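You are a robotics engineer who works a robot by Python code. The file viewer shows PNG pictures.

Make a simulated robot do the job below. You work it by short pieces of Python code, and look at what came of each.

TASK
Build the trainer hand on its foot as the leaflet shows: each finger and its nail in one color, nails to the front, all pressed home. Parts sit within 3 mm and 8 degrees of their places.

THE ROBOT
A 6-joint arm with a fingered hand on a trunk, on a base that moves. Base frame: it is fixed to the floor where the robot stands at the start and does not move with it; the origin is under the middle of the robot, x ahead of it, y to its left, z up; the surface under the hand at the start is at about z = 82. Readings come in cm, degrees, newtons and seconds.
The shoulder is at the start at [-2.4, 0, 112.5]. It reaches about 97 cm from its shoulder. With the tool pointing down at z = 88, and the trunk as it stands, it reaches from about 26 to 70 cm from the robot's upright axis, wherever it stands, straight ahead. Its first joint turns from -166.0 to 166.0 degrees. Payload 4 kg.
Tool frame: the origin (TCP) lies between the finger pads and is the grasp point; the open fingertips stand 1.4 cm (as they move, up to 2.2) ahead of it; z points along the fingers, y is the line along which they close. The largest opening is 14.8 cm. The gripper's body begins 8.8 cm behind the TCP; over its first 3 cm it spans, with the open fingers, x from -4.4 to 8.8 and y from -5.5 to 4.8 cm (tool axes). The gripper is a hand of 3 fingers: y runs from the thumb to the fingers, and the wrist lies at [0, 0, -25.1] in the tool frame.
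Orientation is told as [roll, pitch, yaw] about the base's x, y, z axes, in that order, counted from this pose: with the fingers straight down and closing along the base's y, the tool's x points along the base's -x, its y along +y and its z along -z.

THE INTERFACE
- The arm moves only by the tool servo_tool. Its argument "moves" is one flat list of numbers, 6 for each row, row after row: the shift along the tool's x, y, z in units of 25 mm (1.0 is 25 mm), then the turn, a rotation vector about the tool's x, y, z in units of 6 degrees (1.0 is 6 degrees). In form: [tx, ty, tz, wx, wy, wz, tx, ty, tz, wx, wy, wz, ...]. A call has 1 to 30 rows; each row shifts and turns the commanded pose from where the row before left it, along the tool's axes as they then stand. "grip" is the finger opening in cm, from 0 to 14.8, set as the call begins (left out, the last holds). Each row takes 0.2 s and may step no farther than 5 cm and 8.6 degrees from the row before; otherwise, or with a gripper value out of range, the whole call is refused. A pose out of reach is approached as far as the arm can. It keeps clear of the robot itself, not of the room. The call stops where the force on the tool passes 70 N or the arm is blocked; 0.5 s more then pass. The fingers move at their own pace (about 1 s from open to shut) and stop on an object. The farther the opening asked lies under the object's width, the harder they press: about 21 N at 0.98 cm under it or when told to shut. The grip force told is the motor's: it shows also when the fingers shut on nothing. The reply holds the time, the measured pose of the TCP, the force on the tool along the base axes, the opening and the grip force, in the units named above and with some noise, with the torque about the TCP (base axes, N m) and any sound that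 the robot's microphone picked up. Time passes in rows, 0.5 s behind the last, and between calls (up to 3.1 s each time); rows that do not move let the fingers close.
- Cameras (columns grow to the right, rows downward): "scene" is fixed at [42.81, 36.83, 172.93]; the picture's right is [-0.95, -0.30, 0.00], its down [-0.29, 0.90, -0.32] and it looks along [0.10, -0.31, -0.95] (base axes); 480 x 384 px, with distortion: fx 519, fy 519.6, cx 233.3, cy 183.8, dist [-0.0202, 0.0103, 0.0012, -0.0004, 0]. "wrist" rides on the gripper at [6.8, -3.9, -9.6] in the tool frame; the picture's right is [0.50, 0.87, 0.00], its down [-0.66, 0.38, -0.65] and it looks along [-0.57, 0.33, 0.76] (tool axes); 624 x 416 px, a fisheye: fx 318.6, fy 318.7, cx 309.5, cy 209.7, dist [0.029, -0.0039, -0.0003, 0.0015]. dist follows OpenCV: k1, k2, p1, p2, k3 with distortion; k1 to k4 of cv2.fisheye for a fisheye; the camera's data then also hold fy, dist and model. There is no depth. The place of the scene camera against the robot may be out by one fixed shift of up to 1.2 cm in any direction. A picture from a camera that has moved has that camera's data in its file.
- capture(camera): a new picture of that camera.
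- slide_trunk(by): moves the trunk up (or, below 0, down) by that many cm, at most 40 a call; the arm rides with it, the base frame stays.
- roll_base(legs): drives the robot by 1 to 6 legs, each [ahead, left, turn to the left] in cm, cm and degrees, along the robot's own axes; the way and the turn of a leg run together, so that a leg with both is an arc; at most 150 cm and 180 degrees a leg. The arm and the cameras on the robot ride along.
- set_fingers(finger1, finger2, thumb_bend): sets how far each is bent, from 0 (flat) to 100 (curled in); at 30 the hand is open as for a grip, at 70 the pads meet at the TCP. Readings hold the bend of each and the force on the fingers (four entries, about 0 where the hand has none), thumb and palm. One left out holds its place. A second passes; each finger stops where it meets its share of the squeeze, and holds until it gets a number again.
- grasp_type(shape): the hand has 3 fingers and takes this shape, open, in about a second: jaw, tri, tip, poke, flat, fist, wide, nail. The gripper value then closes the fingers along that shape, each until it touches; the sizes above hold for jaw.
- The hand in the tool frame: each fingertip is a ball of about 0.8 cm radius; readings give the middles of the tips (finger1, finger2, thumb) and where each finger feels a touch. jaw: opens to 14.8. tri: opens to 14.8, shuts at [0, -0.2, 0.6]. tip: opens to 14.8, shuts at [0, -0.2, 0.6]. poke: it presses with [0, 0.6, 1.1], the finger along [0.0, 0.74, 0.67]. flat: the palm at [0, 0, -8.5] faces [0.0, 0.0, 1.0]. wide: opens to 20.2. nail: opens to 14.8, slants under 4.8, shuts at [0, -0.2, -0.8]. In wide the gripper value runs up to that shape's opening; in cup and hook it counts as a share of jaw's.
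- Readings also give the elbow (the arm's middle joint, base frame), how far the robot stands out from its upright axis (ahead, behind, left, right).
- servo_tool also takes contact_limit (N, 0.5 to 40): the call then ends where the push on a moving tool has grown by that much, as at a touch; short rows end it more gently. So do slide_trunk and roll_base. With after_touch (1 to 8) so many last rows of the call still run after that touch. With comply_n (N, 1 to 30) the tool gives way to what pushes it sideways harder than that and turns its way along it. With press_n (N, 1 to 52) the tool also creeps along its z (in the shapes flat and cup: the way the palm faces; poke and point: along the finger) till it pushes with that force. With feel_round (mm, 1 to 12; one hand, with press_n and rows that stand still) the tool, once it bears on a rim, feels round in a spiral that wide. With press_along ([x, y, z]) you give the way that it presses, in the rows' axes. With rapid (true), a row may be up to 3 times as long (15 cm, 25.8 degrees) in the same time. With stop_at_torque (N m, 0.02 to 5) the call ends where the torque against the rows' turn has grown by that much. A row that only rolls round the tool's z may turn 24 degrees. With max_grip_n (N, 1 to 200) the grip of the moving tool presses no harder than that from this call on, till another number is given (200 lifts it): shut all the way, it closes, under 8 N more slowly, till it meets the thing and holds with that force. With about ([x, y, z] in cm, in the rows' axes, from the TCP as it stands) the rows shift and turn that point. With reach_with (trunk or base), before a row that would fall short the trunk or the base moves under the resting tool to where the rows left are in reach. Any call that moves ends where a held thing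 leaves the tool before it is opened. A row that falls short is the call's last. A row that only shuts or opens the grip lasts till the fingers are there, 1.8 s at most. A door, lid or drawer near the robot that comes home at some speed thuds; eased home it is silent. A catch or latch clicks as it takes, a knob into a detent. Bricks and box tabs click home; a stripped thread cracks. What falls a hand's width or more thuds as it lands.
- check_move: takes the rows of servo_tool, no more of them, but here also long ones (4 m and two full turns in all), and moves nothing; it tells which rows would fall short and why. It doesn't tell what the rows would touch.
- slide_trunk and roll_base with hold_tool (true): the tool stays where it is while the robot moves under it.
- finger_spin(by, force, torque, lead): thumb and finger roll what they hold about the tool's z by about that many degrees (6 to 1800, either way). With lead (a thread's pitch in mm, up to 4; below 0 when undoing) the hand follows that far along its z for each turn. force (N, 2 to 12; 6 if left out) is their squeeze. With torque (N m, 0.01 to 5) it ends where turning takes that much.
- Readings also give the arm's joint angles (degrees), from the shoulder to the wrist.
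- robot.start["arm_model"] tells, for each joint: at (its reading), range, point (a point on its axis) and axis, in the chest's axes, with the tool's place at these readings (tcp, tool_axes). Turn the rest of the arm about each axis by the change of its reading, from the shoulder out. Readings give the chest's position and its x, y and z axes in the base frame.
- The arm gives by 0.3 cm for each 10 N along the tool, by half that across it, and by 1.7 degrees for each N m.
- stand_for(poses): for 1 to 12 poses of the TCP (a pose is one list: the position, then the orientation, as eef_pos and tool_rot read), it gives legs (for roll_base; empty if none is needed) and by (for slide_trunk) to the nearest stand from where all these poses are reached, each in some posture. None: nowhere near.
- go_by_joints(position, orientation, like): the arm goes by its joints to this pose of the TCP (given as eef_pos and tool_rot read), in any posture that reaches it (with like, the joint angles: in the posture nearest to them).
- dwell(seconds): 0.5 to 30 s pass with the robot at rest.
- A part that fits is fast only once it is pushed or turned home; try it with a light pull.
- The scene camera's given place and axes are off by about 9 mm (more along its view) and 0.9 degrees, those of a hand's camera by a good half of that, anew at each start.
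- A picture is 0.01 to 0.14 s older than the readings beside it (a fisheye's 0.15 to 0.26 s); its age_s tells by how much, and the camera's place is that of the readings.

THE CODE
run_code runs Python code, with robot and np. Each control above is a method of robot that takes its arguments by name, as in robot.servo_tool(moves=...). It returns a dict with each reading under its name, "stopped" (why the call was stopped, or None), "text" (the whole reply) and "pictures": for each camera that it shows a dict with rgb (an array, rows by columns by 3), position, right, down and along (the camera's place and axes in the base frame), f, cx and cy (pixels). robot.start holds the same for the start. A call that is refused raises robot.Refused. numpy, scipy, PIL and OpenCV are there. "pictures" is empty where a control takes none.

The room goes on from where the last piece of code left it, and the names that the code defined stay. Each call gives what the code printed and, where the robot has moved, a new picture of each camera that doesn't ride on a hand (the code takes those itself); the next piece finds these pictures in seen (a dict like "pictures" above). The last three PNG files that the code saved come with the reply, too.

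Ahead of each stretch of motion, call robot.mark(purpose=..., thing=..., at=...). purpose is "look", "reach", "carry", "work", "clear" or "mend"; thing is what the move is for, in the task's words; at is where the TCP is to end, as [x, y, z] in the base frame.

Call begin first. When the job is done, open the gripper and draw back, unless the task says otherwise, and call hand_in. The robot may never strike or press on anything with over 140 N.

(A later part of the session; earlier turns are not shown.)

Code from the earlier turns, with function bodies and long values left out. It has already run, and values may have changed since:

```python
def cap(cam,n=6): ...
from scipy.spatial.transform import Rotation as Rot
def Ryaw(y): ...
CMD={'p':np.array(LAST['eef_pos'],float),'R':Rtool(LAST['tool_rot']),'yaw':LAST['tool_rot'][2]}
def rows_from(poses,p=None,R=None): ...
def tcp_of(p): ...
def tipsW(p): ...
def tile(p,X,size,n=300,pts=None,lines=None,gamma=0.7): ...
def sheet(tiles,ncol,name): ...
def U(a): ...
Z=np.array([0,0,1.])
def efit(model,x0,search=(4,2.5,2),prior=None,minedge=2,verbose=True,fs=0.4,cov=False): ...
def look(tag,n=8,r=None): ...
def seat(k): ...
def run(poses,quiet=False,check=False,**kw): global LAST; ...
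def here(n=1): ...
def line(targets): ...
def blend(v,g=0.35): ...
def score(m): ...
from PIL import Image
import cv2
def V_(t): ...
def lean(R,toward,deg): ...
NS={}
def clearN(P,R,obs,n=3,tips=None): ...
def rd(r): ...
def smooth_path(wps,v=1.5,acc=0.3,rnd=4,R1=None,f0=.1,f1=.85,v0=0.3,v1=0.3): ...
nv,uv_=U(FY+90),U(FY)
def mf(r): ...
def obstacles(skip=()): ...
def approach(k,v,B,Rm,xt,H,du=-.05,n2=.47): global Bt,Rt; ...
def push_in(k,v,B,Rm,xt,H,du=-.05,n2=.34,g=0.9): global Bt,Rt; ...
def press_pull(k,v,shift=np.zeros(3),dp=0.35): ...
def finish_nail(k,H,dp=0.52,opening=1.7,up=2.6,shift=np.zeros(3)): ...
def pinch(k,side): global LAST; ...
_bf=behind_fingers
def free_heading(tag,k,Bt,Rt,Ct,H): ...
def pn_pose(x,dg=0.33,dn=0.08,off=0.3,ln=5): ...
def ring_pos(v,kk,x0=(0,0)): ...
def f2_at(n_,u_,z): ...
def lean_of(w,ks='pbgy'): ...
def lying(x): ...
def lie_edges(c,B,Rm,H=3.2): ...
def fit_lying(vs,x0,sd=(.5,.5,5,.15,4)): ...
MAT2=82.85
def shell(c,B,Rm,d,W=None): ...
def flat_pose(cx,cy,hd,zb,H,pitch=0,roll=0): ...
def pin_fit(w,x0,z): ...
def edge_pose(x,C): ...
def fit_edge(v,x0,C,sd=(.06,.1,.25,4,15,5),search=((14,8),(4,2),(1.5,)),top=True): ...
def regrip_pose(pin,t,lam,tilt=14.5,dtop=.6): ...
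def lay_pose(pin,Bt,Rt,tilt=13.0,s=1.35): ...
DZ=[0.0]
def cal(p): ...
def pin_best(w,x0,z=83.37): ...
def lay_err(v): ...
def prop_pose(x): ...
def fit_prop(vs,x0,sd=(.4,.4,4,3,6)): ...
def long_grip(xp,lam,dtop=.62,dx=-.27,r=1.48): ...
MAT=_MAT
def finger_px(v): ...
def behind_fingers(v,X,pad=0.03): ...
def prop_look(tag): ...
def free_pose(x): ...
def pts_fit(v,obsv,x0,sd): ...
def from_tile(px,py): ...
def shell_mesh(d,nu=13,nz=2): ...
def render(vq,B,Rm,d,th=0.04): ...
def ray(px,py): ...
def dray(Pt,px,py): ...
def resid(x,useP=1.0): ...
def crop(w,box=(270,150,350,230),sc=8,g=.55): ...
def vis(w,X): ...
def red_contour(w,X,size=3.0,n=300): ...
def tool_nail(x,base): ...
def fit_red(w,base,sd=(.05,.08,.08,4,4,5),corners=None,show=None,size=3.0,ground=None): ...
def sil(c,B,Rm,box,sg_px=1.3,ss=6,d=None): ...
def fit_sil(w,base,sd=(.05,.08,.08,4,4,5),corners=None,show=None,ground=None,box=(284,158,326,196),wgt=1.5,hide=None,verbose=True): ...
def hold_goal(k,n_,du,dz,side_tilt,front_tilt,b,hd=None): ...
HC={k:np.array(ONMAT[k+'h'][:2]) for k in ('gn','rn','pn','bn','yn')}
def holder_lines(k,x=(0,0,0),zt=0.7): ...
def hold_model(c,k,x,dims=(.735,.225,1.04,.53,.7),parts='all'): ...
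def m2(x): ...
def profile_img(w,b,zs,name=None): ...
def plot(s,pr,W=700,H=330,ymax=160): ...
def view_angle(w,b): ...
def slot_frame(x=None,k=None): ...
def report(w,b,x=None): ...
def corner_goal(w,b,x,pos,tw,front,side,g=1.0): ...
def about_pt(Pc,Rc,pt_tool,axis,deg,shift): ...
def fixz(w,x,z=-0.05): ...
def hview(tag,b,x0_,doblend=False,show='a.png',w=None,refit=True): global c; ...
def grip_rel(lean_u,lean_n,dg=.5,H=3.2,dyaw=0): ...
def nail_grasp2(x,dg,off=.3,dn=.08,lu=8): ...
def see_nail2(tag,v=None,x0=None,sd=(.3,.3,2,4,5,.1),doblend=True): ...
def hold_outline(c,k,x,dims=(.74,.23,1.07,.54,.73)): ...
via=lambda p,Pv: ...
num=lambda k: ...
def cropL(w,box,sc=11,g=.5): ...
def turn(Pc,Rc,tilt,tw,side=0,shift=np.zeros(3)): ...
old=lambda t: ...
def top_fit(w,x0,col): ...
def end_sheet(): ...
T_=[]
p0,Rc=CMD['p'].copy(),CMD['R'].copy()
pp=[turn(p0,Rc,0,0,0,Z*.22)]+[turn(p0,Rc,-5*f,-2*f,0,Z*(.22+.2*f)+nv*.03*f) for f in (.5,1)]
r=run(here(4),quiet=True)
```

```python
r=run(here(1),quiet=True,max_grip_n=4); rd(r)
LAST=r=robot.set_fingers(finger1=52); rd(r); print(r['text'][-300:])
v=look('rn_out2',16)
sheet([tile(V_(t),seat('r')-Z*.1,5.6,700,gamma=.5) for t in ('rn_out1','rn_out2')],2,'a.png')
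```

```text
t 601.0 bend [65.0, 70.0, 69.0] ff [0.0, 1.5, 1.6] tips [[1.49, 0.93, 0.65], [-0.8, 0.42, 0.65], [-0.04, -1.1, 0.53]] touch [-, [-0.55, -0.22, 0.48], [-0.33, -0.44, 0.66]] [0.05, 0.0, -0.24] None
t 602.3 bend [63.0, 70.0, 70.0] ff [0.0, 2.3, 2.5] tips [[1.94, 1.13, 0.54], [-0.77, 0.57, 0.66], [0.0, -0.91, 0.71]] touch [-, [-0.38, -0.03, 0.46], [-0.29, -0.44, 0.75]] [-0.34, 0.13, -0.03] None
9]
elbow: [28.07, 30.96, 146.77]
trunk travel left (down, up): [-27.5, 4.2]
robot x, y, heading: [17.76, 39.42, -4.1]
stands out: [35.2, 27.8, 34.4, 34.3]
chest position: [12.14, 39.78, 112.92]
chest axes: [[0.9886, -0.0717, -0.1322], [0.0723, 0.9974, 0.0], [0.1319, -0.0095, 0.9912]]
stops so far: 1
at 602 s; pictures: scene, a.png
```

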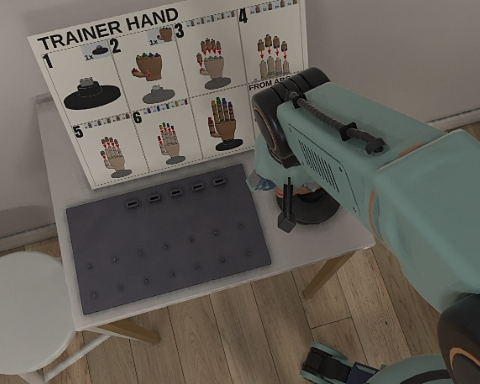

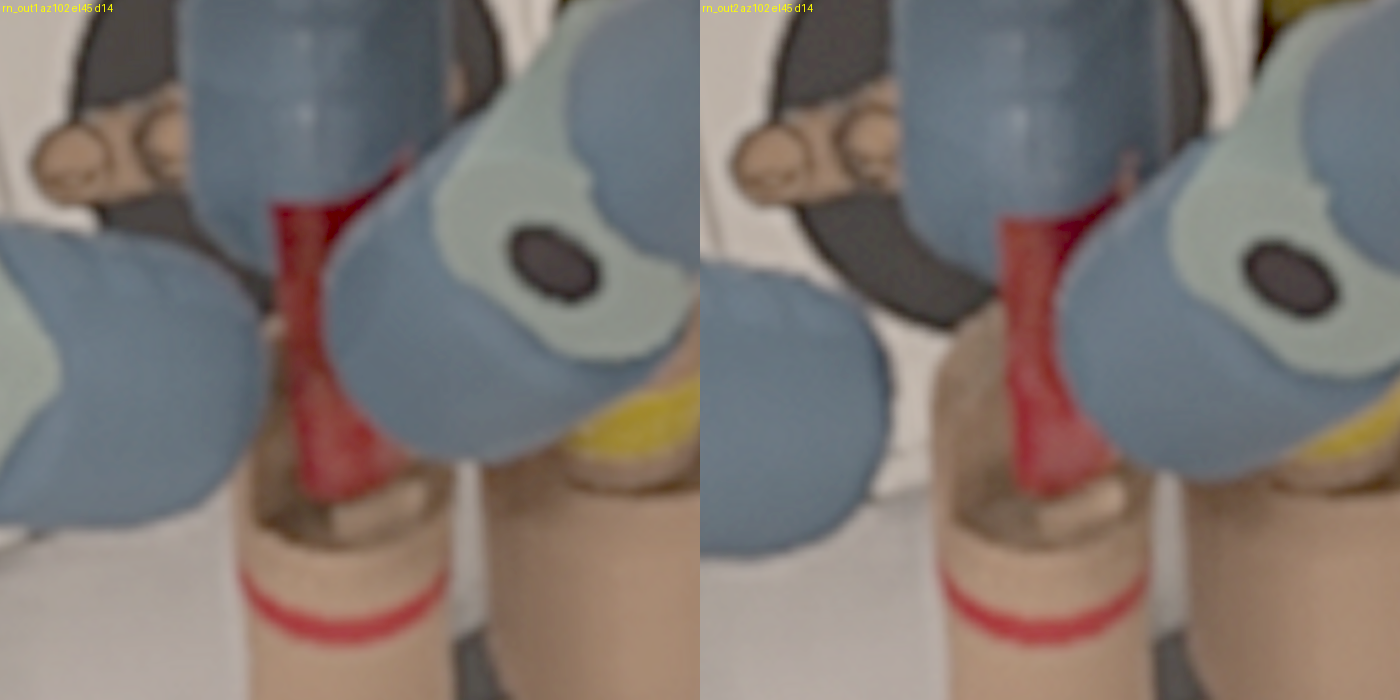

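```python
p0,Rc=CMD['p'].copy(),CMD['R'].copy(); obs=obstacles()
HD=123.2; us,ns=U(HD-90),U(HD)
HC['yn']=np.array(NS['yn'][:2]); GAP=np.r_[(HC['bn'][:2]+HC['yn'][:2])/2,MAT2]
def hand_R(leanm,yaw=None):
    """YA hand, leaning leanm degrees toward the near end of the holder row"""
    return lean(Ryaw(HD-240+1.5 if yaw is None else yaw),HD+90,leanm)
Cc=np.array([-.37,-.2,.62])
def pinch_pose(X,Rh): return np.array(X)-Rh@Cc,Rh
Pv,Rv=pinch_pose(GAP+ns*.15-us*.3+Z*3.7,hand_R(10))
poses=smooth_path([p0+Z*1.5+nv*.25+uv_*.3,p0+Z*2.0+uv_*4+nv*.8,Pv+Z*4-us*2,Pv],v=1.6,acc=.22,rnd=4,R1=Rv,f0=.2,f1=.9,v0=.25,v1=.25)
tipsF=np.array([[2.6,1.5,.6],[-.77,.5,.62],[0,-.9,.65]])
print(len(poses),[clearN(q,Q,obs,1,tips=tipsF)[0] for q,Q in poses]); print(robot.check_move(moves=rows_from(poses[:30]))['text'])
for th in (30,35,40):
    q,Q=pinch_pose(np.r_[HC['yn'],MAT2]+us*1.87+ns*.15+Z*1.2,hand_R(th)); 
    MAT_=MAT; MAT=MAT2; print(th,clearN(q,Q,{k:(v_[0],v_[1],v_[2],v_[3]-.3) for k,v_ in obs.items()},4,tips=tipsF)); MAT=MAT_
    print(robot.check_move(moves=rows_from([(Pv,Rv),(q,Q)]))['text'])
```

```text
25 [('Tr', 0.26), ('Tr', 0.79), ('Tr', 1.3), ('Tr', 1.77), ('Tr', 2.48), ('Tr', 3.32), ('Fr', 4.0), ('Fr', 4.82), ('Fr', 5.66), ('Fr', 6.39), ('Fr', 7.0), ('Fr', 7.6), ('Fr', 8.36), ('Fr', 9.29), ('rnh', 9.45), ('pnh', 8.57), ('pnh', 7.8), ('pnh', 7.05), ('bnh', 6.11), ('bnh', 5.12), ('bnh', 4.18), ('bnh', 3.34), ('bnh', 2.7), ('bnh', 2.26), ('bnh', 2.0)]
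every row is in reach
fingertips at the last pose, as now bent (base frame): [[69.7, 15.6, 87.1], [68.1, 13.6, 86.5], [67.2, 14.8, 86.4]]
30 [('ynh', 0.25), ('mat', 0.35), ('leaflet', 2.29), ('Q1', 2.5)]
every row is in reach
fingertips at the last pose, as now bent (base frame): [[72.9, 17.8, 85.4], [71.6, 15.9, 84.1], [70.7, 17.2, 83.9]]
35 [('ynh', 0.23), ('mat', 0.35), ('leaflet', 2.11), ('Q1', 2.5)]
every row is in reach
fingertips at the last pose, as now bent (base frame): [[72.8, 17.7, 85.6], [71.6, 15.9, 84.1], [70.7, 17.2, 83.9]]
40 [('ynh', 0.21), ('mat', 0.34), ('leaflet', 1.92), ('Q1', 2.5)]
every row is in reach
fingertips at the last pose, as now bent (base frame): [[72.7, 17.6, 85.8], [71.6, 15.9, 84.1], [70.7, 17.2, 83.9]]
at 602 s; pictures: scene
```

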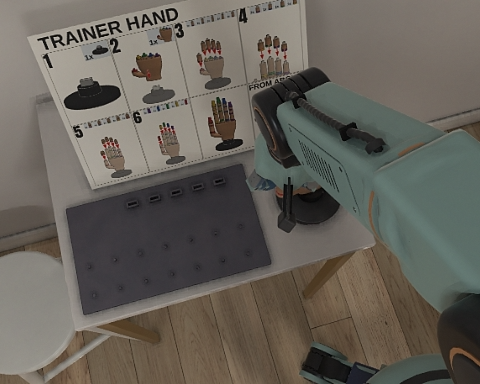

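```python
robot.mark(purpose='mend',thing='red nail',at=(Pv-Z*2).tolist())
r=run(poses+[poses[-1]]*2,check=True); rd(r)
DZ[0]=0.3
v=look('rf_hov',32); blend(v); P,R=tcp_of(v)
sheet([tile(v,P+R@Cc-Z*1.0,7,900,gamma=.5)],1,'a.png')
```

```text
t 607.8 [67.96, 14.27, 87.23] [5.2, 8.5, -114.9] F [-0.2, 0.1, 0.4] open 1.58 ff [0.1, 3.2, 3.2]  | mean force: [-0.26, 0.27, -0.21] | touch: [-, [-0.45, -0.04, 0.6], [-0.26, -0.35, 0.51]]
t 607.8 bend [61.0, 70.0, 70.0] ff [0.1, 3.2, 3.2] tips [[2.26, 1.28, 0.5], [-0.88, 0.5, 0.63], [0.02, -0.87, 0.59]] touch [-, [-0.45, -0.04, 0.6], [-0.26, -0.35, 0.51]] [-0.26, 0.27, -0.21] None
pose err [ 0.09 -0.22 -0.05] [0.1  0.07 0.01]
at 608 s; pictures: scene, a.png
```

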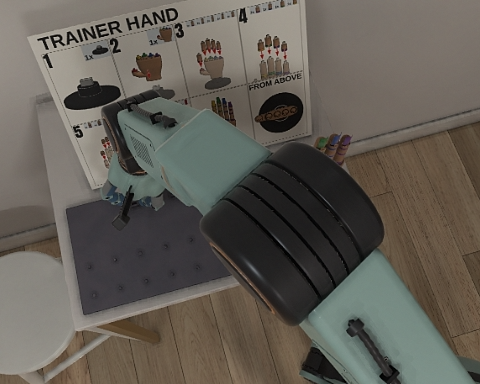

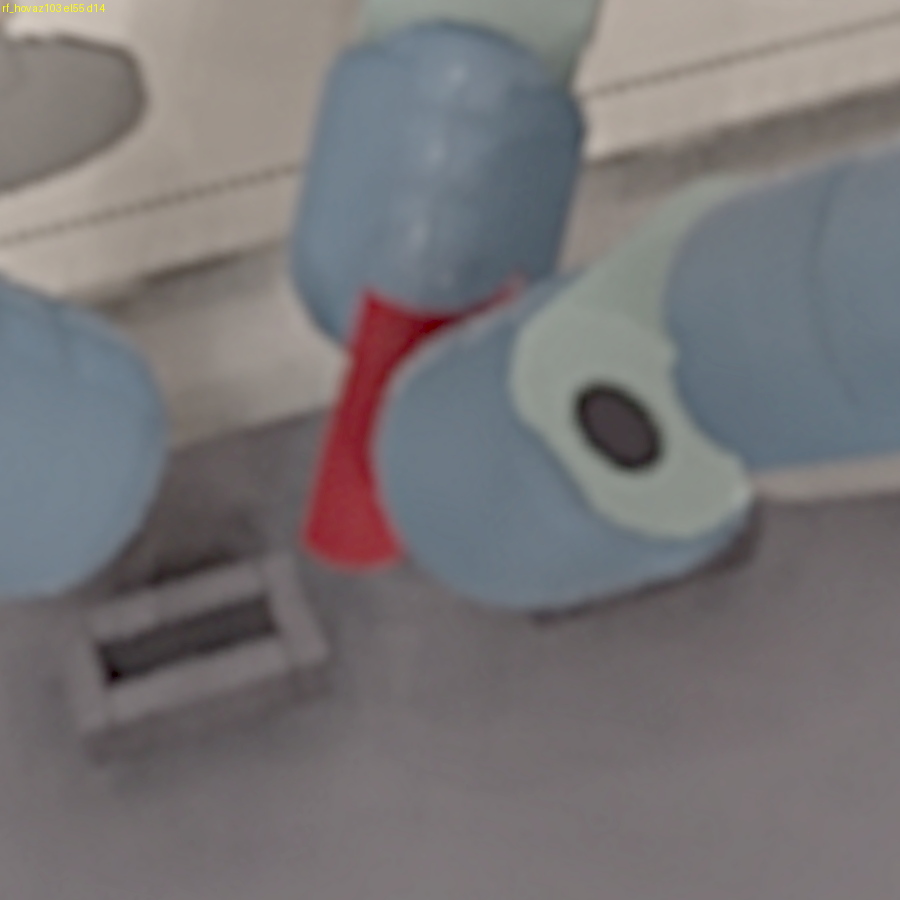

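```python
Cc=np.array([-.41,-.19,.62]); n_t=np.array([.51,-.86,0]); n_t/=np.linalg.norm(n_t); s_t=np.array([-n_t[1],n_t[0],0]); z_t=np.array([0,0,1.])
LN_=3.30
def hw(z): return np.interp(z,[0,2.2,3.16],[.62,.61,.55])
def surf(y,z): y=np.asarray(y,float); return np.c_[-.29*(y/.62)**2,y,np.broadcast_to(z,y.shape)]
def outline():
    zs=np.linspace(.06,3.08,34); t=np.linspace(-.92,.92,17)
    return [surf(hw(zs),zs),surf(-hw(zs),zs),surf(t*.62,0.),surf(t*.55,LN_-.14*t*t)]
def nail_in_tool(x):
    """x: turn phi (0: rounded end away from the wrist, + toward the side away from finger 1), pinch from the flat end, y, x offset, twist, tilt"""
    ph=np.radians(x[0]); ez=z_t*np.cos(ph)-s_t*np.sin(ph); Rt_=np.c_[n_t,np.cross(ez,n_t),ez]@Rot.from_euler('zy',x[4:6],degrees=True).as_matrix()
    return Cc-Rt_@(surf([x[2]],x[1])[0]+[x[3],0,0]),Rt_
def fit_flip(w,x0,sd=(15,.3,.1,.04,6,3),show='a.png',search=((8,5),(3,1.5),(1.5,)),extra=None,size=5.5,hide=None):
    c=cal(w); P,R=tcp_of(w); x0=np.array(x0,float); x=x0.copy(); O=outline()
    def mod(x,W=None):
        B_,R_=nail_in_tool(x); Tf=lambda L:(np.atleast_2d(L)@R_.T+B_)@R.T+P; m=[(c,Tf(L),Tf([-.15,0,1.6])[0],'r') for L in O]
        return m if W is None else [it+(k_,) for it,k_ in zip(m,W)]
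    for sr in search:
        W=[1.*(~_bf(w,it[1],.12)) for it in mod(x)]
        if hide is not None: W=[k_*(~hide(it[1])) for k_,it in zip(W,mod(x))]
        x=efit(lambda x:mod(x,W),x,search=sr,prior=lambda x:(x-x0)/np.array(sd)*.6,minedge=1.5,verbose=False)
    m=mod(x,W); print('phi %.1f from flat end %.2f y %.2f dx %.2f twist %.1f tilt %.1f'%tuple(x),'score %.0f/%.0f'%(score(m),sum(k_.sum() for k_ in W)))
    if show:
        X=P+R@Cc-Z*.6; sheet([tile(w,X,size,750,gamma=.5),tile(w,X,size,750,gamma=.5,lines=[it[1] for it in m]+(extra or []))],2,show)
    return x
def holder_fit(w,k='yn',x0=(0,0,0),z=0.0):
    c=cal(w); x0=np.array(x0,float)
    def mod(y,W=None):
        m=hold_outline(c,k,np.r_[y[:2],z,y[2]]); return m if W is None else [it[:4]+(k_,) for it,k_ in zip(m,W)]
    W=[1.*(~behind_fingers(w,it[1])) for it in mod(x0)]
    y=efit(lambda y:mod(y,W),x0,search=(6,4,2),prior=lambda y:(y-x0)/np.array([.4,.4,.7])*.6,minedge=.8,verbose=False); hd=NS[k][2]+y[2]
    print(k,'holder off',y,'score %.0f/%.0f'%(score(mod(y,W)),sum(k_.sum() for k_ in W)))
    return np.r_[HC[k][:2],MAT2]+U(hd)*y[0]+U(hd-90)*y[1],[it[1] for it in mod(y)]
def where(w,x,Ch):
    P,R=tcp_of(w); B_,R_=nail_in_tool(x); A_=np.array([ns,us,Z]); f=lambda L:A_@(P+R@(B_+R_@np.ravel(L))-Ch)
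    print('pinch',A_@(P+R@Cc-Ch),'round tip',f([0,0,LN_]),'its corners',f(surf([.55],3.16)),f(surf([-.55],3.16)),'flat corners',f(surf([.62],0.)),f(surf([-.62],0.)))
    e=A_@R@R_[:,2]; print('axis (n,s,z)',e,'normal',A_@R@R_[:,0])
Ch,HL=holder_fit(v)
xf=fit_flip(v,[0,.95,0,0,0,0],extra=HL); where(v,xf,Ch)
```

```text
yn holder off [-0.25 -0.06 -0.27] score 55/86
phi -3.0 from flat end 0.72 y -0.13 dx 0.01 twist -2.3 tilt -0.9 score 53/67
pinch [ 0.11 -2.33  3.65] round tip [ 0.09 -1.63  1.16] its corners [-0.11 -1.11  1.43] [-0.17 -2.18  1.18] flat corners [-0.13 -1.75  4.52] [-0.2  -2.96  4.25]
axis (n,s,z) [-0.01  0.22 -0.97] normal [ 1.   -0.05 -0.02]
at 608 s; pictures: a.png
```

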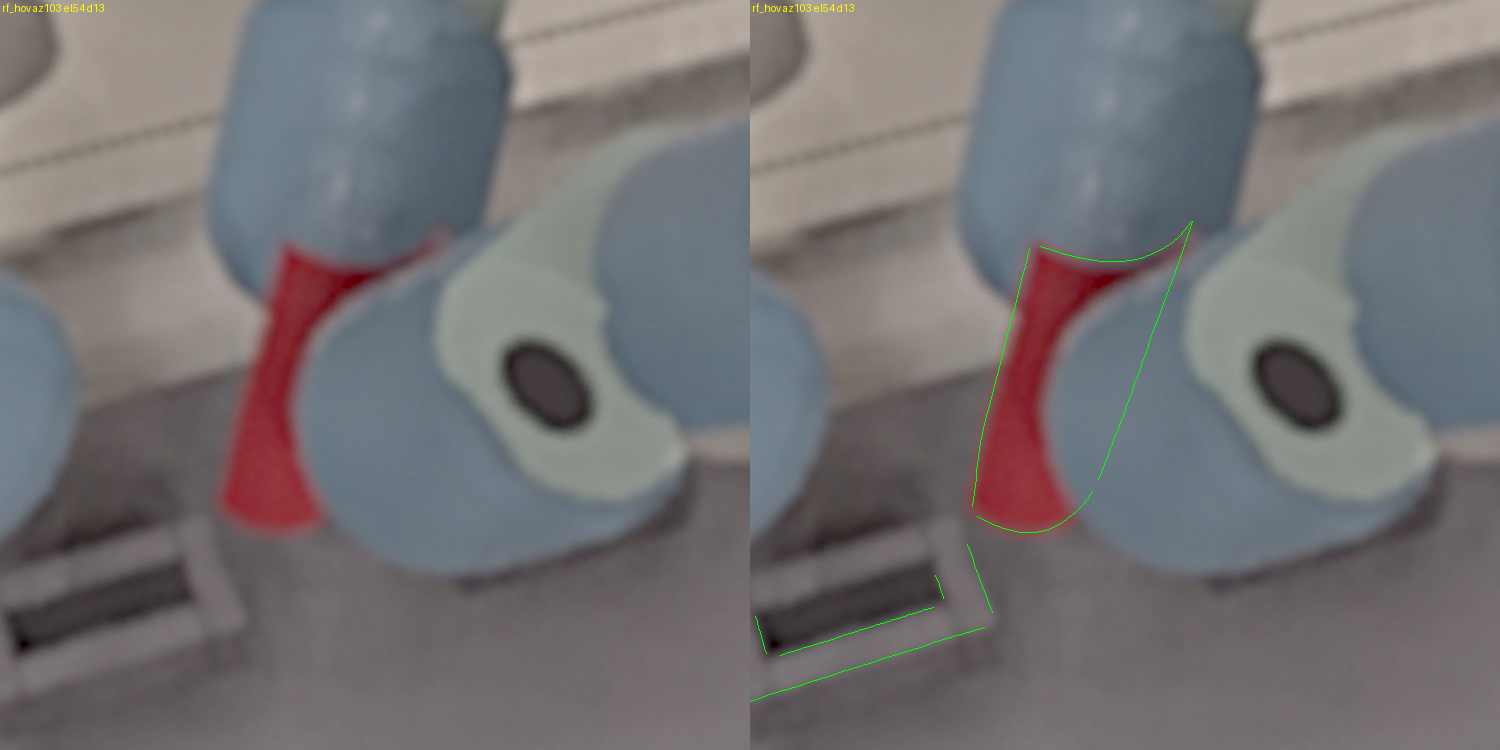

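```python
A_=np.array([ns,us,Z]); P,R=tcp_of(v); Rq=CMD['R']; err=P-CMD['p']; p0=CMD['p'].copy(); print(A_@err)
q1=p0+np.array([.03,-.3,-.3])@A_+.3*err; q2=q1-Z*1.05
r=run(line([(q1,Rq,.25),(q2,Rq,.16)])+[(q2,Rq)]*2,contact_limit=2); rd(r)
v=look('rf_touch',32); Ch,HL=holder_fit(v,x0=(-.25,-.06,0)); xf=fit_flip(v,xf,sd=(6,.1,.05,.04,3,3),extra=HL); where(v,xf,Ch)
```

```text
[-0.15 -0.03 -0.03]
t 610.4 [67.51, 14.27, 85.84] [5.2, 8.5, -114.9] F [-0.5, -0.6, 0.4] open 1.57 ff [0.0, 3.4, 3.6] STOP stopped in row 10: the force on the tool changed by as much  | touch: [-, [-0.34, -0.03, 0.6], [-0.36, -0.29, 0.57]]
t 610.4 bend [61.0, 70.0, 70.0] ff [0.0, 3.4, 3.6] tips [[2.26, 1.28, 0.5], [-0.88, 0.5, 0.63], [-0.01, -0.8, 0.54]] touch [-, [-0.34, -0.03, 0.6], [-0.36, -0.29, 0.57]] None stopped in row 10: the force on the tool changed by as much as was asked; the commanded pose now lies on the row's line, as far along as the tool got
yn holder off [-0.15 -0.12 -0.08] score 39/65
phi -2.4 from flat end 0.74 y -0.13 dx 0.02 twist -1.9 tilt -0.8 score 50/64
pinch [ 0.16 -2.62  2.39] round tip [ 0.13 -1.94 -0.08] its corners [-0.07 -1.42  0.18] [-0.13 -2.49 -0.05] flat corners [-0.1  -2.03  3.29] [-0.16 -3.24  3.02]
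axis (n,s,z) [-0.01  0.21 -0.98] normal [ 1.   -0.04 -0.02]
at 610 s; pictures: scene, a.png
```

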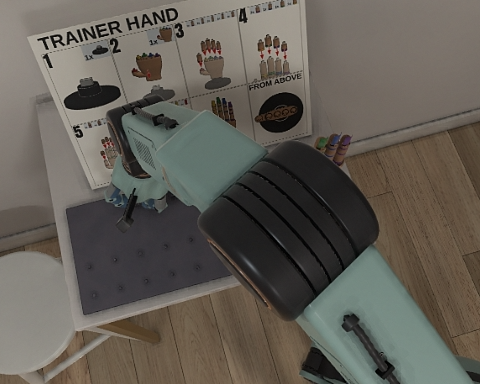

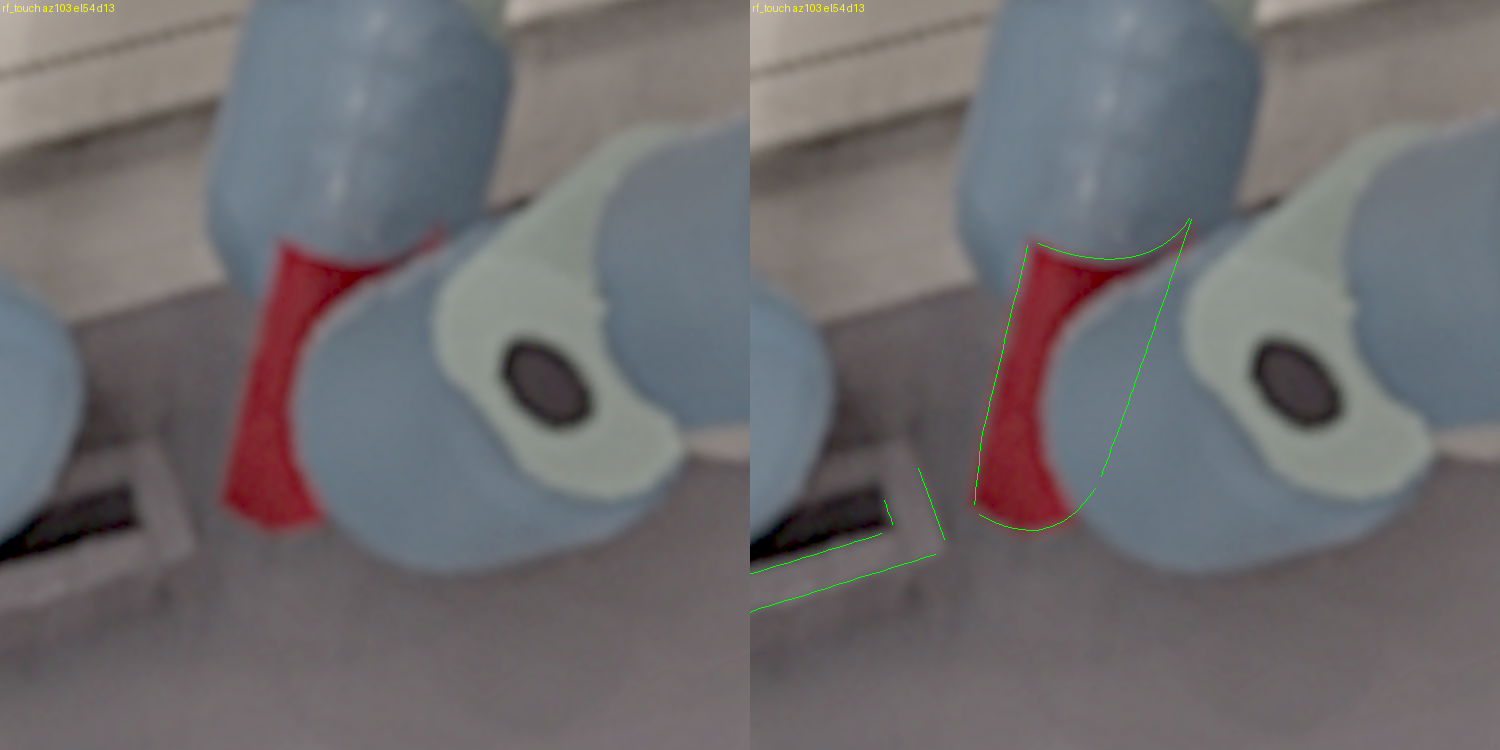

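```python
p0=CMD['p'].copy(); Rq=CMD['R']
path=[(.18,.0),(.36,.02),(.54,.02),(.68,-.04),(.72,-.2),(.72,-.36),(.72,-.52)]
r=run([(p0+us*a+Z*b_,Rq) for a,b_ in path]+[(p0+us*.72-Z*.52,Rq)]*2); rd(r)
v=look('rf_slide1',32); Ch,HL=holder_fit(v,x0=(-.2,-.1,0)); xf=fit_flip(v,[12,1.15,-.1,0,-2,0],sd=(10,.3,.1,.04,4,3),extra=HL); where(v,xf,Ch)
```

```text
t 612.4 [68.22, 14.72, 85.62] [5.3, 8.5, -114.8] F [-0.2, -1.0, 4.2] open 1.94 ff [0.1, 3.6, 3.7]  | mean force: [-1.01, -0.5, 3.51] | touch: [-, [-0.35, 0.03, 0.54], [-0.1, -0.18, 0.57]]
t 612.4 bend [58.0, 70.0, 70.0] ff [0.1, 3.6, 3.7] tips [[2.59, 1.47, 0.58], [-0.75, 0.5, 0.45], [-0.01, -0.8, 0.54]] touch [-, [-0.35, 0.03, 0.54], [-0.1, -0.18, 0.57]] [-1.01, -0.5, 3.51] None
yn holder off [-0.1   0.03  0.11] score 44/75
phi 11.0 from flat end 1.20 y -0.30 dx -0.01 twist 4.1 tilt -1.8 score 45/63
pinch [ 0.23 -1.95  2.03] round tip [ 0.22 -1.68 -0.07] its corners [-0.04 -1.14  0.07] [ 0.03 -2.24  0.08] flat corners [ 0.   -1.02  3.23] [ 0.07 -2.26  3.25]
axis (n,s,z) [-0.03 -0.02 -1.  ] normal [ 1.    0.06 -0.03]
at 612 s; pictures: scene, a.png
```

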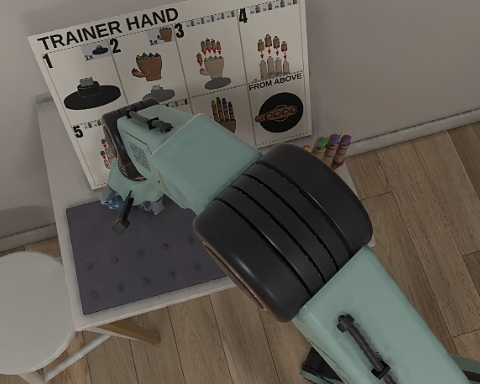

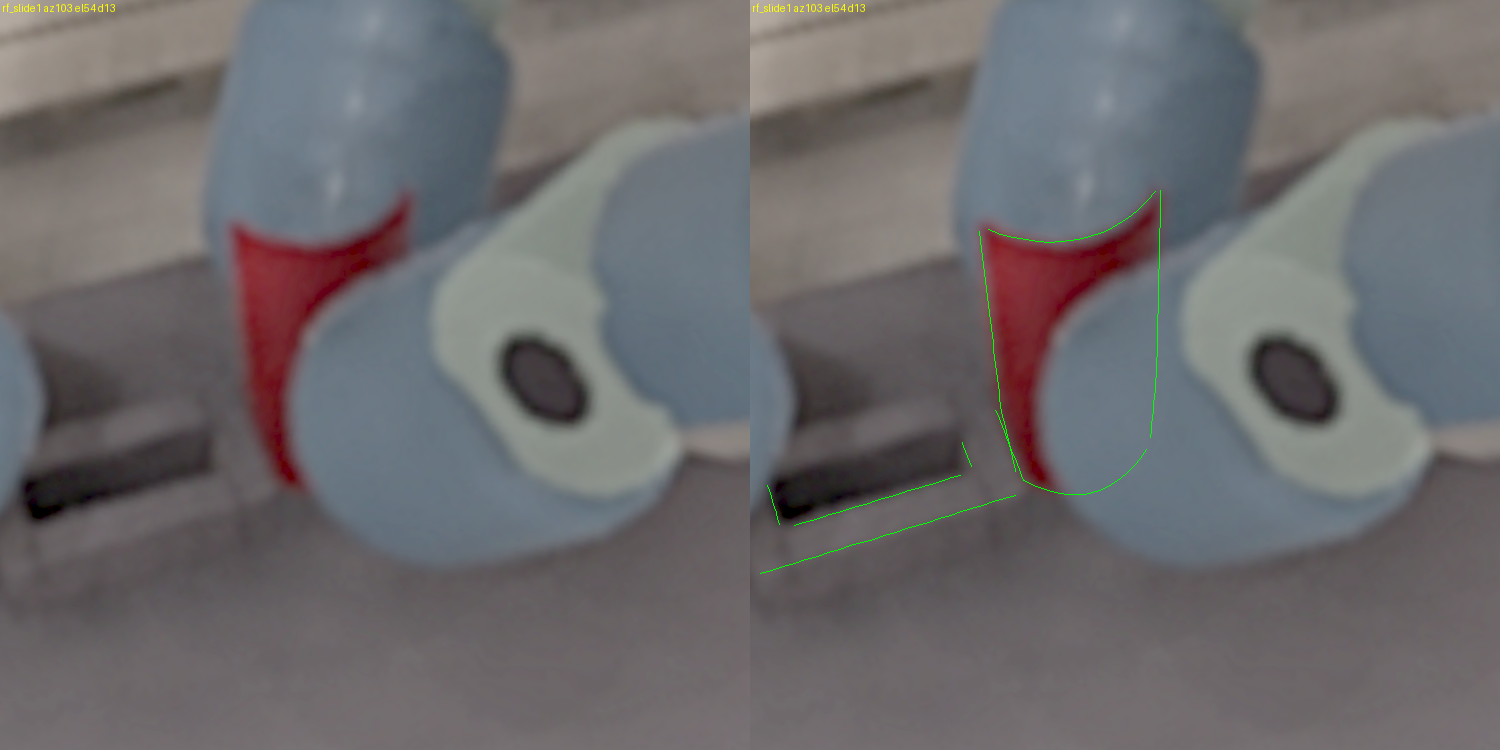

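```python
p0=CMD['p'].copy(); Rq=CMD['R']
path=[(.06,-.16),(.12,-.32),(.18,-.48),(.2,-.6),(.2,-.45),(.2,-.32)]
r=run([(p0+us*a+Z*b_,Rq) for a,b_ in path]+[(p0+us*.2-Z*.32,Rq)]*2); rd(r)
v=look('rf_slide2',32); Ch,HL=holder_fit(v,x0=(-.15,-.05,0)); xf=fit_flip(v,[14,1.6,-.2,0,2,-1],sd=(10,.3,.15,.04,5,3),extra=HL); where(v,xf,Ch)
```

```text
t 614.3 [68.42, 14.69, 85.09] [5.2, 8.6, -114.9] F [1.1, -0.5, 1.2] open 2.1 ff [0.0, 3.2, 3.0]  | mean force: [-0.4, 0.21, 1.2] | touch: [-, [-0.36, 0.05, 0.68], [-0.19, -0.31, 0.62]]
t 614.3 bend [58.0, 70.0, 70.0] ff [0.0, 3.2, 3.0] tips [[2.68, 1.55, 0.62], [-0.8, 0.5, 0.48], [-0.01, -0.8, 0.54]] touch [-, [-0.36, 0.05, 0.68], [-0.19, -0.31, 0.62]] [-0.4, 0.21, 1.2] None
yn holder off [-0.24  0.02  0.11] score 37/71
phi 30.6 from flat end 1.62 y -0.36 dx 0.00 twist 20.4 tilt -2.6 score 37/54
pinch [ 0.23 -1.72  1.55] round tip [ 0.11 -1.96 -0.15] its corners [-0.28 -1.49 -0.15] [ 0.09 -2.47  0.19] flat corners [-0.2  -0.34  2.79] [ 0.22 -1.44  3.18]
axis (n,s,z) [-0.05 -0.35 -0.94] normal [ 0.94  0.3  -0.16]
at 614 s; pictures: scene, a.png
```

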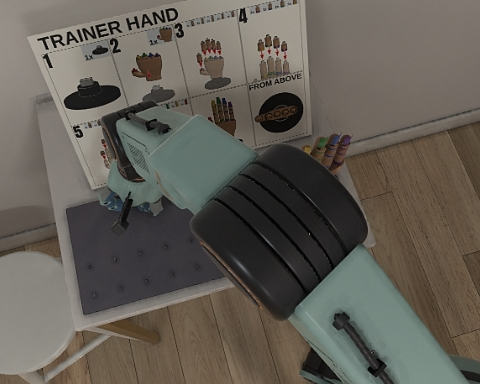

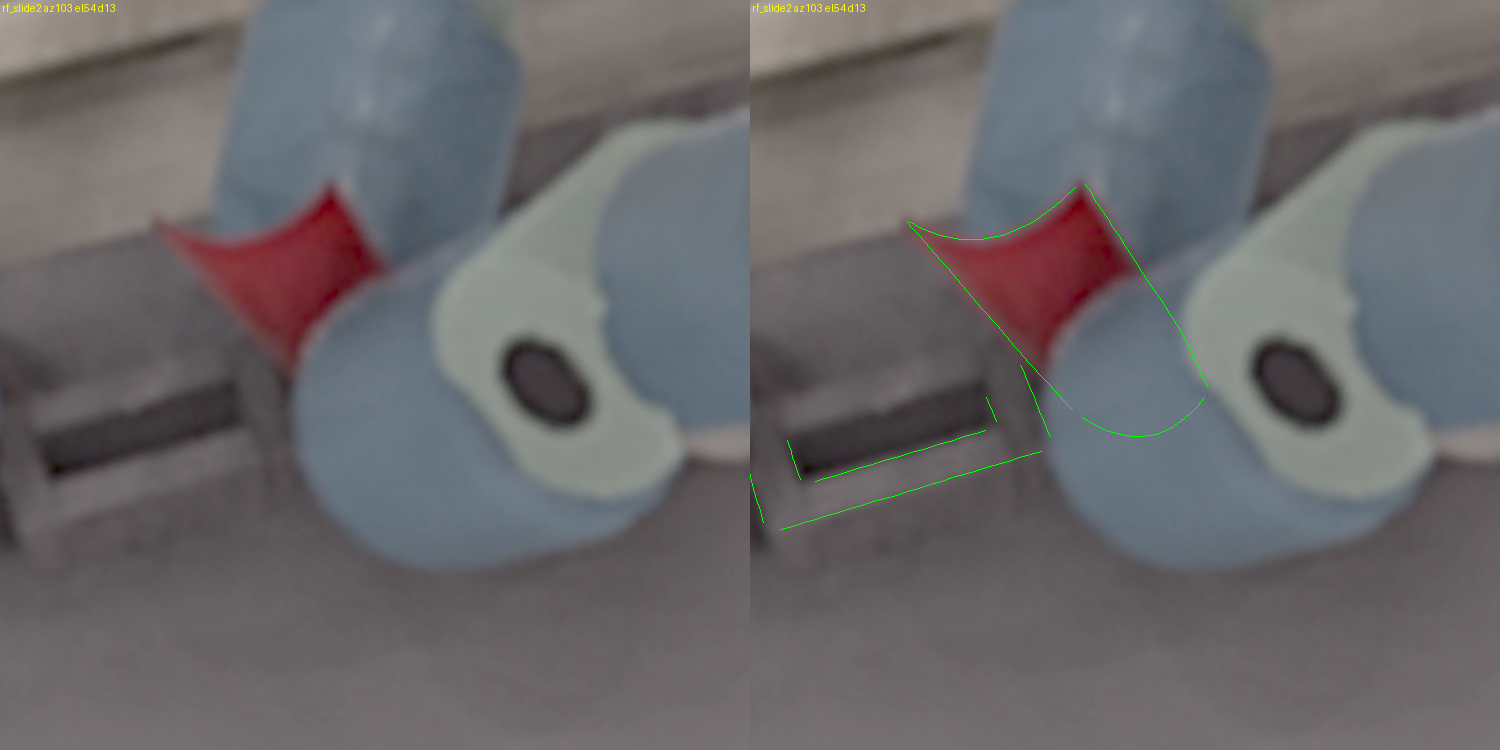

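```python
Chy=np.r_[HC['yn'],MAT2]+ns*-.2+us*-.02
P,R=tcp_of(v); print('pinch now',A_@(P+R@Cc-Chy),'err',A_@(P-CMD['p']))
def flip_path(pts,step=.3,dang=3.5):
    """pts: (n,s,z,lean) of the pinch against the holder"""
    out=[]; prev=np.array(pts[0],float)
    for q in pts[1:]:
        q=np.array(q,float); k=int(max(1,np.ceil(np.linalg.norm(q[:3]-prev[:3])/step-1e-6),np.ceil(abs(q[3]-prev[3])/dang-1e-6)))
        out+=[prev+(q-prev)*j/k for j in range(1,k+1)]; prev=q
    return [pinch_pose(Chy+o[:3]@A_,hand_R(o[3])) for o in out]
def clearT(q,Q,n=2):
    global MAT
    M0=MAT; MAT=MAT2; o={k:(a,b_,c_,d-.3) for k,(a,b_,c_,d) in obstacles().items()}; res=clearN(q,Q,o,n); MAT=M0; return res
s0=A_@(CMD['p']+CMD['R']@Cc-Chy)
poses=flip_path([np.r_[s0,10],(.27,s0[1],1.85,10),(.45,-1.62,2.08,13),(.45,-1.25,2.08,24),(.45,-.8,2.08,34),(.45,-.3,2.08,40)])
print(len(poses),[clearT(q,Q,1)[0] for q,Q in poses])
r=run(poses+[poses[-1]]*2,check=True); rd(r)
v=look('rf_p1',32); Ch,HL=holder_fit(v,x0=(-.2,-.02,0)); x0=xf.copy(); x0[0]=100; xf1=fit_flip(v,x0,sd=(15,.2,.15,.04,6,4),extra=HL); where(v,xf1,Ch); print(LAST['text'][LAST['text'].find('joint angles'):][:70])
```

```text
pinch now [ 0.19 -1.68  1.55] err [ 0.    0.04 -0.  ]
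13 [('ynh', 0.59), ('ynh', 0.72), ('ynh', 0.81), ('ynh', 0.9), ('ynh', 0.86), ('ynh', 0.83), ('ynh', 0.79), ('ynh', 0.76), ('ynh', 0.72), ('ynh', 0.69), ('ynh', 0.66), ('ynh', 0.64), ('ynh', 0.64)]
t 617.6 [69.14, 15.44, 85.72] [23.4, 33.0, -108.4] F [0.3, -0.3, 0.1] open 2.99 ff [0.0, 0.0, 0.0] STOP stopped in row 15: the held thing left the tool; the command | mean force: [-0.37, -0.84, 0.6]
t 617.6 bend [52.0, 71.0, 70.0] ff [0.0, 0.0, 0.0] tips [[3.6, 2.13, 0.64], [-0.56, 0.23, 0.46], [-0.02, -0.78, 0.46]] touch None [-0.37, -0.84, 0.6] stopped in row 15: the held thing left the tool; the commanded pose is now the measured one
yn holder off [-0.54 -0.32  0.08] score 8/31
phi 90.3 from flat end 1.62 y -0.31 dx 0.01 twist 20.0 tilt -1.7 score 1/40
pinch [0.76 0.07 2.17] round tip [ 0.65 -1.03  0.86] its corners [ 0.25 -0.63  0.62] [ 0.63 -1.3   1.41] flat corners [0.3  1.84 2.59] [0.73 1.09 3.48]
axis (n,s,z) [-0.04 -0.77 -0.63] normal [ 0.94  0.19 -0.29]
joint angles: [34.5, 44.9, 0.0, 98.8, 74.3, 43.4, -75.4]
elbow: [41.04
at 618 s; pictures: scene, a.png
```

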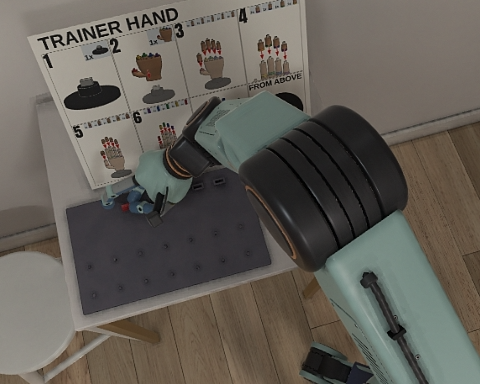

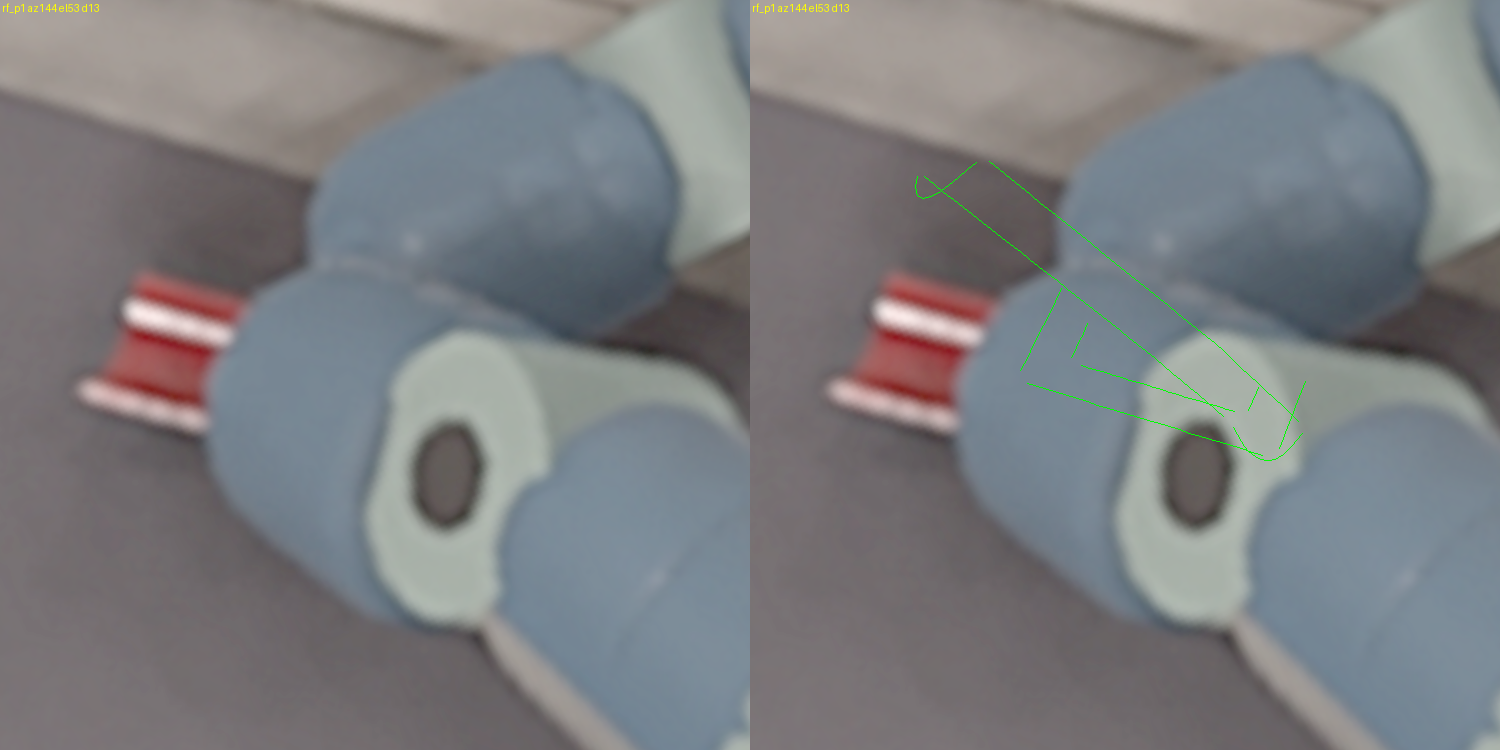

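```python
v=look('rf_lost',48); s6=cap('scene',48); s6['tag']='scene'; X=Chy+Z*.8+us*.5
sheet([tile(v,X,7,800,gamma=.5,lines=[np.array([Chy+np.array([i*.54,j*1.07,.73])@A_ for i,j in ((1,1),(1,-1),(-1,-1),(-1,1),(1,1))])]),tile(s6,X,10,800,gamma=.5,lines=[np.array([Chy+np.array([i*.54,j*1.07,.73])@A_ for i,j in ((1,1),(1,-1),(-1,-1),(-1,1),(1,1))])])],2,'a.png')
Image.fromarray(v['rgb']).resize((1248,832),Image.BICUBIC).save('b.png'); print(LAST['text']); print((tipsW(v)-Chy)@A_.T)
```

```text
clock: 617.6
eef_pos: [69.14, 15.44, 85.72]
tool_rot: [23.4, 33.0, -108.4]
contact_force: [0.3, -0.3, 0.1]
mean force: [-0.37, -0.84, 0.6]
ft_torque: [0.01, 0.0, 0.01]
opening: 2.99
grasp_force: 0.0
shape: fingers
bend: [52.0, 71.0, 70.0]
finger forces: [0.0, 0.0, 0.0, 0.0, 0.0, 0.1]
fingertips: [[3.6, 2.13, 0.64], [-0.56, 0.23, 0.46], [-0.02, -0.78, 0.46]]
joint angles: [34.5, 44.9, 0.0, 98.8, 74.3, 43.4, -75.4]
elbow: [41.04, 21.09, 132.83]
joints allow a turn about the tool's z of: [240.0, -90.0]
trunk travel left (down, up): [-27.5, 4.2]
robot x, y, heading: [17.76, 39.42, -4.1]
stands out: [57.3, 27.8, 34.3, 35.6]
chest position: [12.14, 39.78, 112.92]
chest axes: [[0.9886, -0.0717, -0.1322], [0.0723, 0.9974, 0.0001], [0.1319, -0.0096, 0.9912]]
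stops so far: 1
stopped in row 15: the held thing left the tool; the commanded pose is now the measured one
[[ 0.53  3.35  5.11]
 [-0.01 -0.26  2.35]
 [ 1.13 -0.31  2.31]]
at 618 s; pictures: a.png, b.png
```

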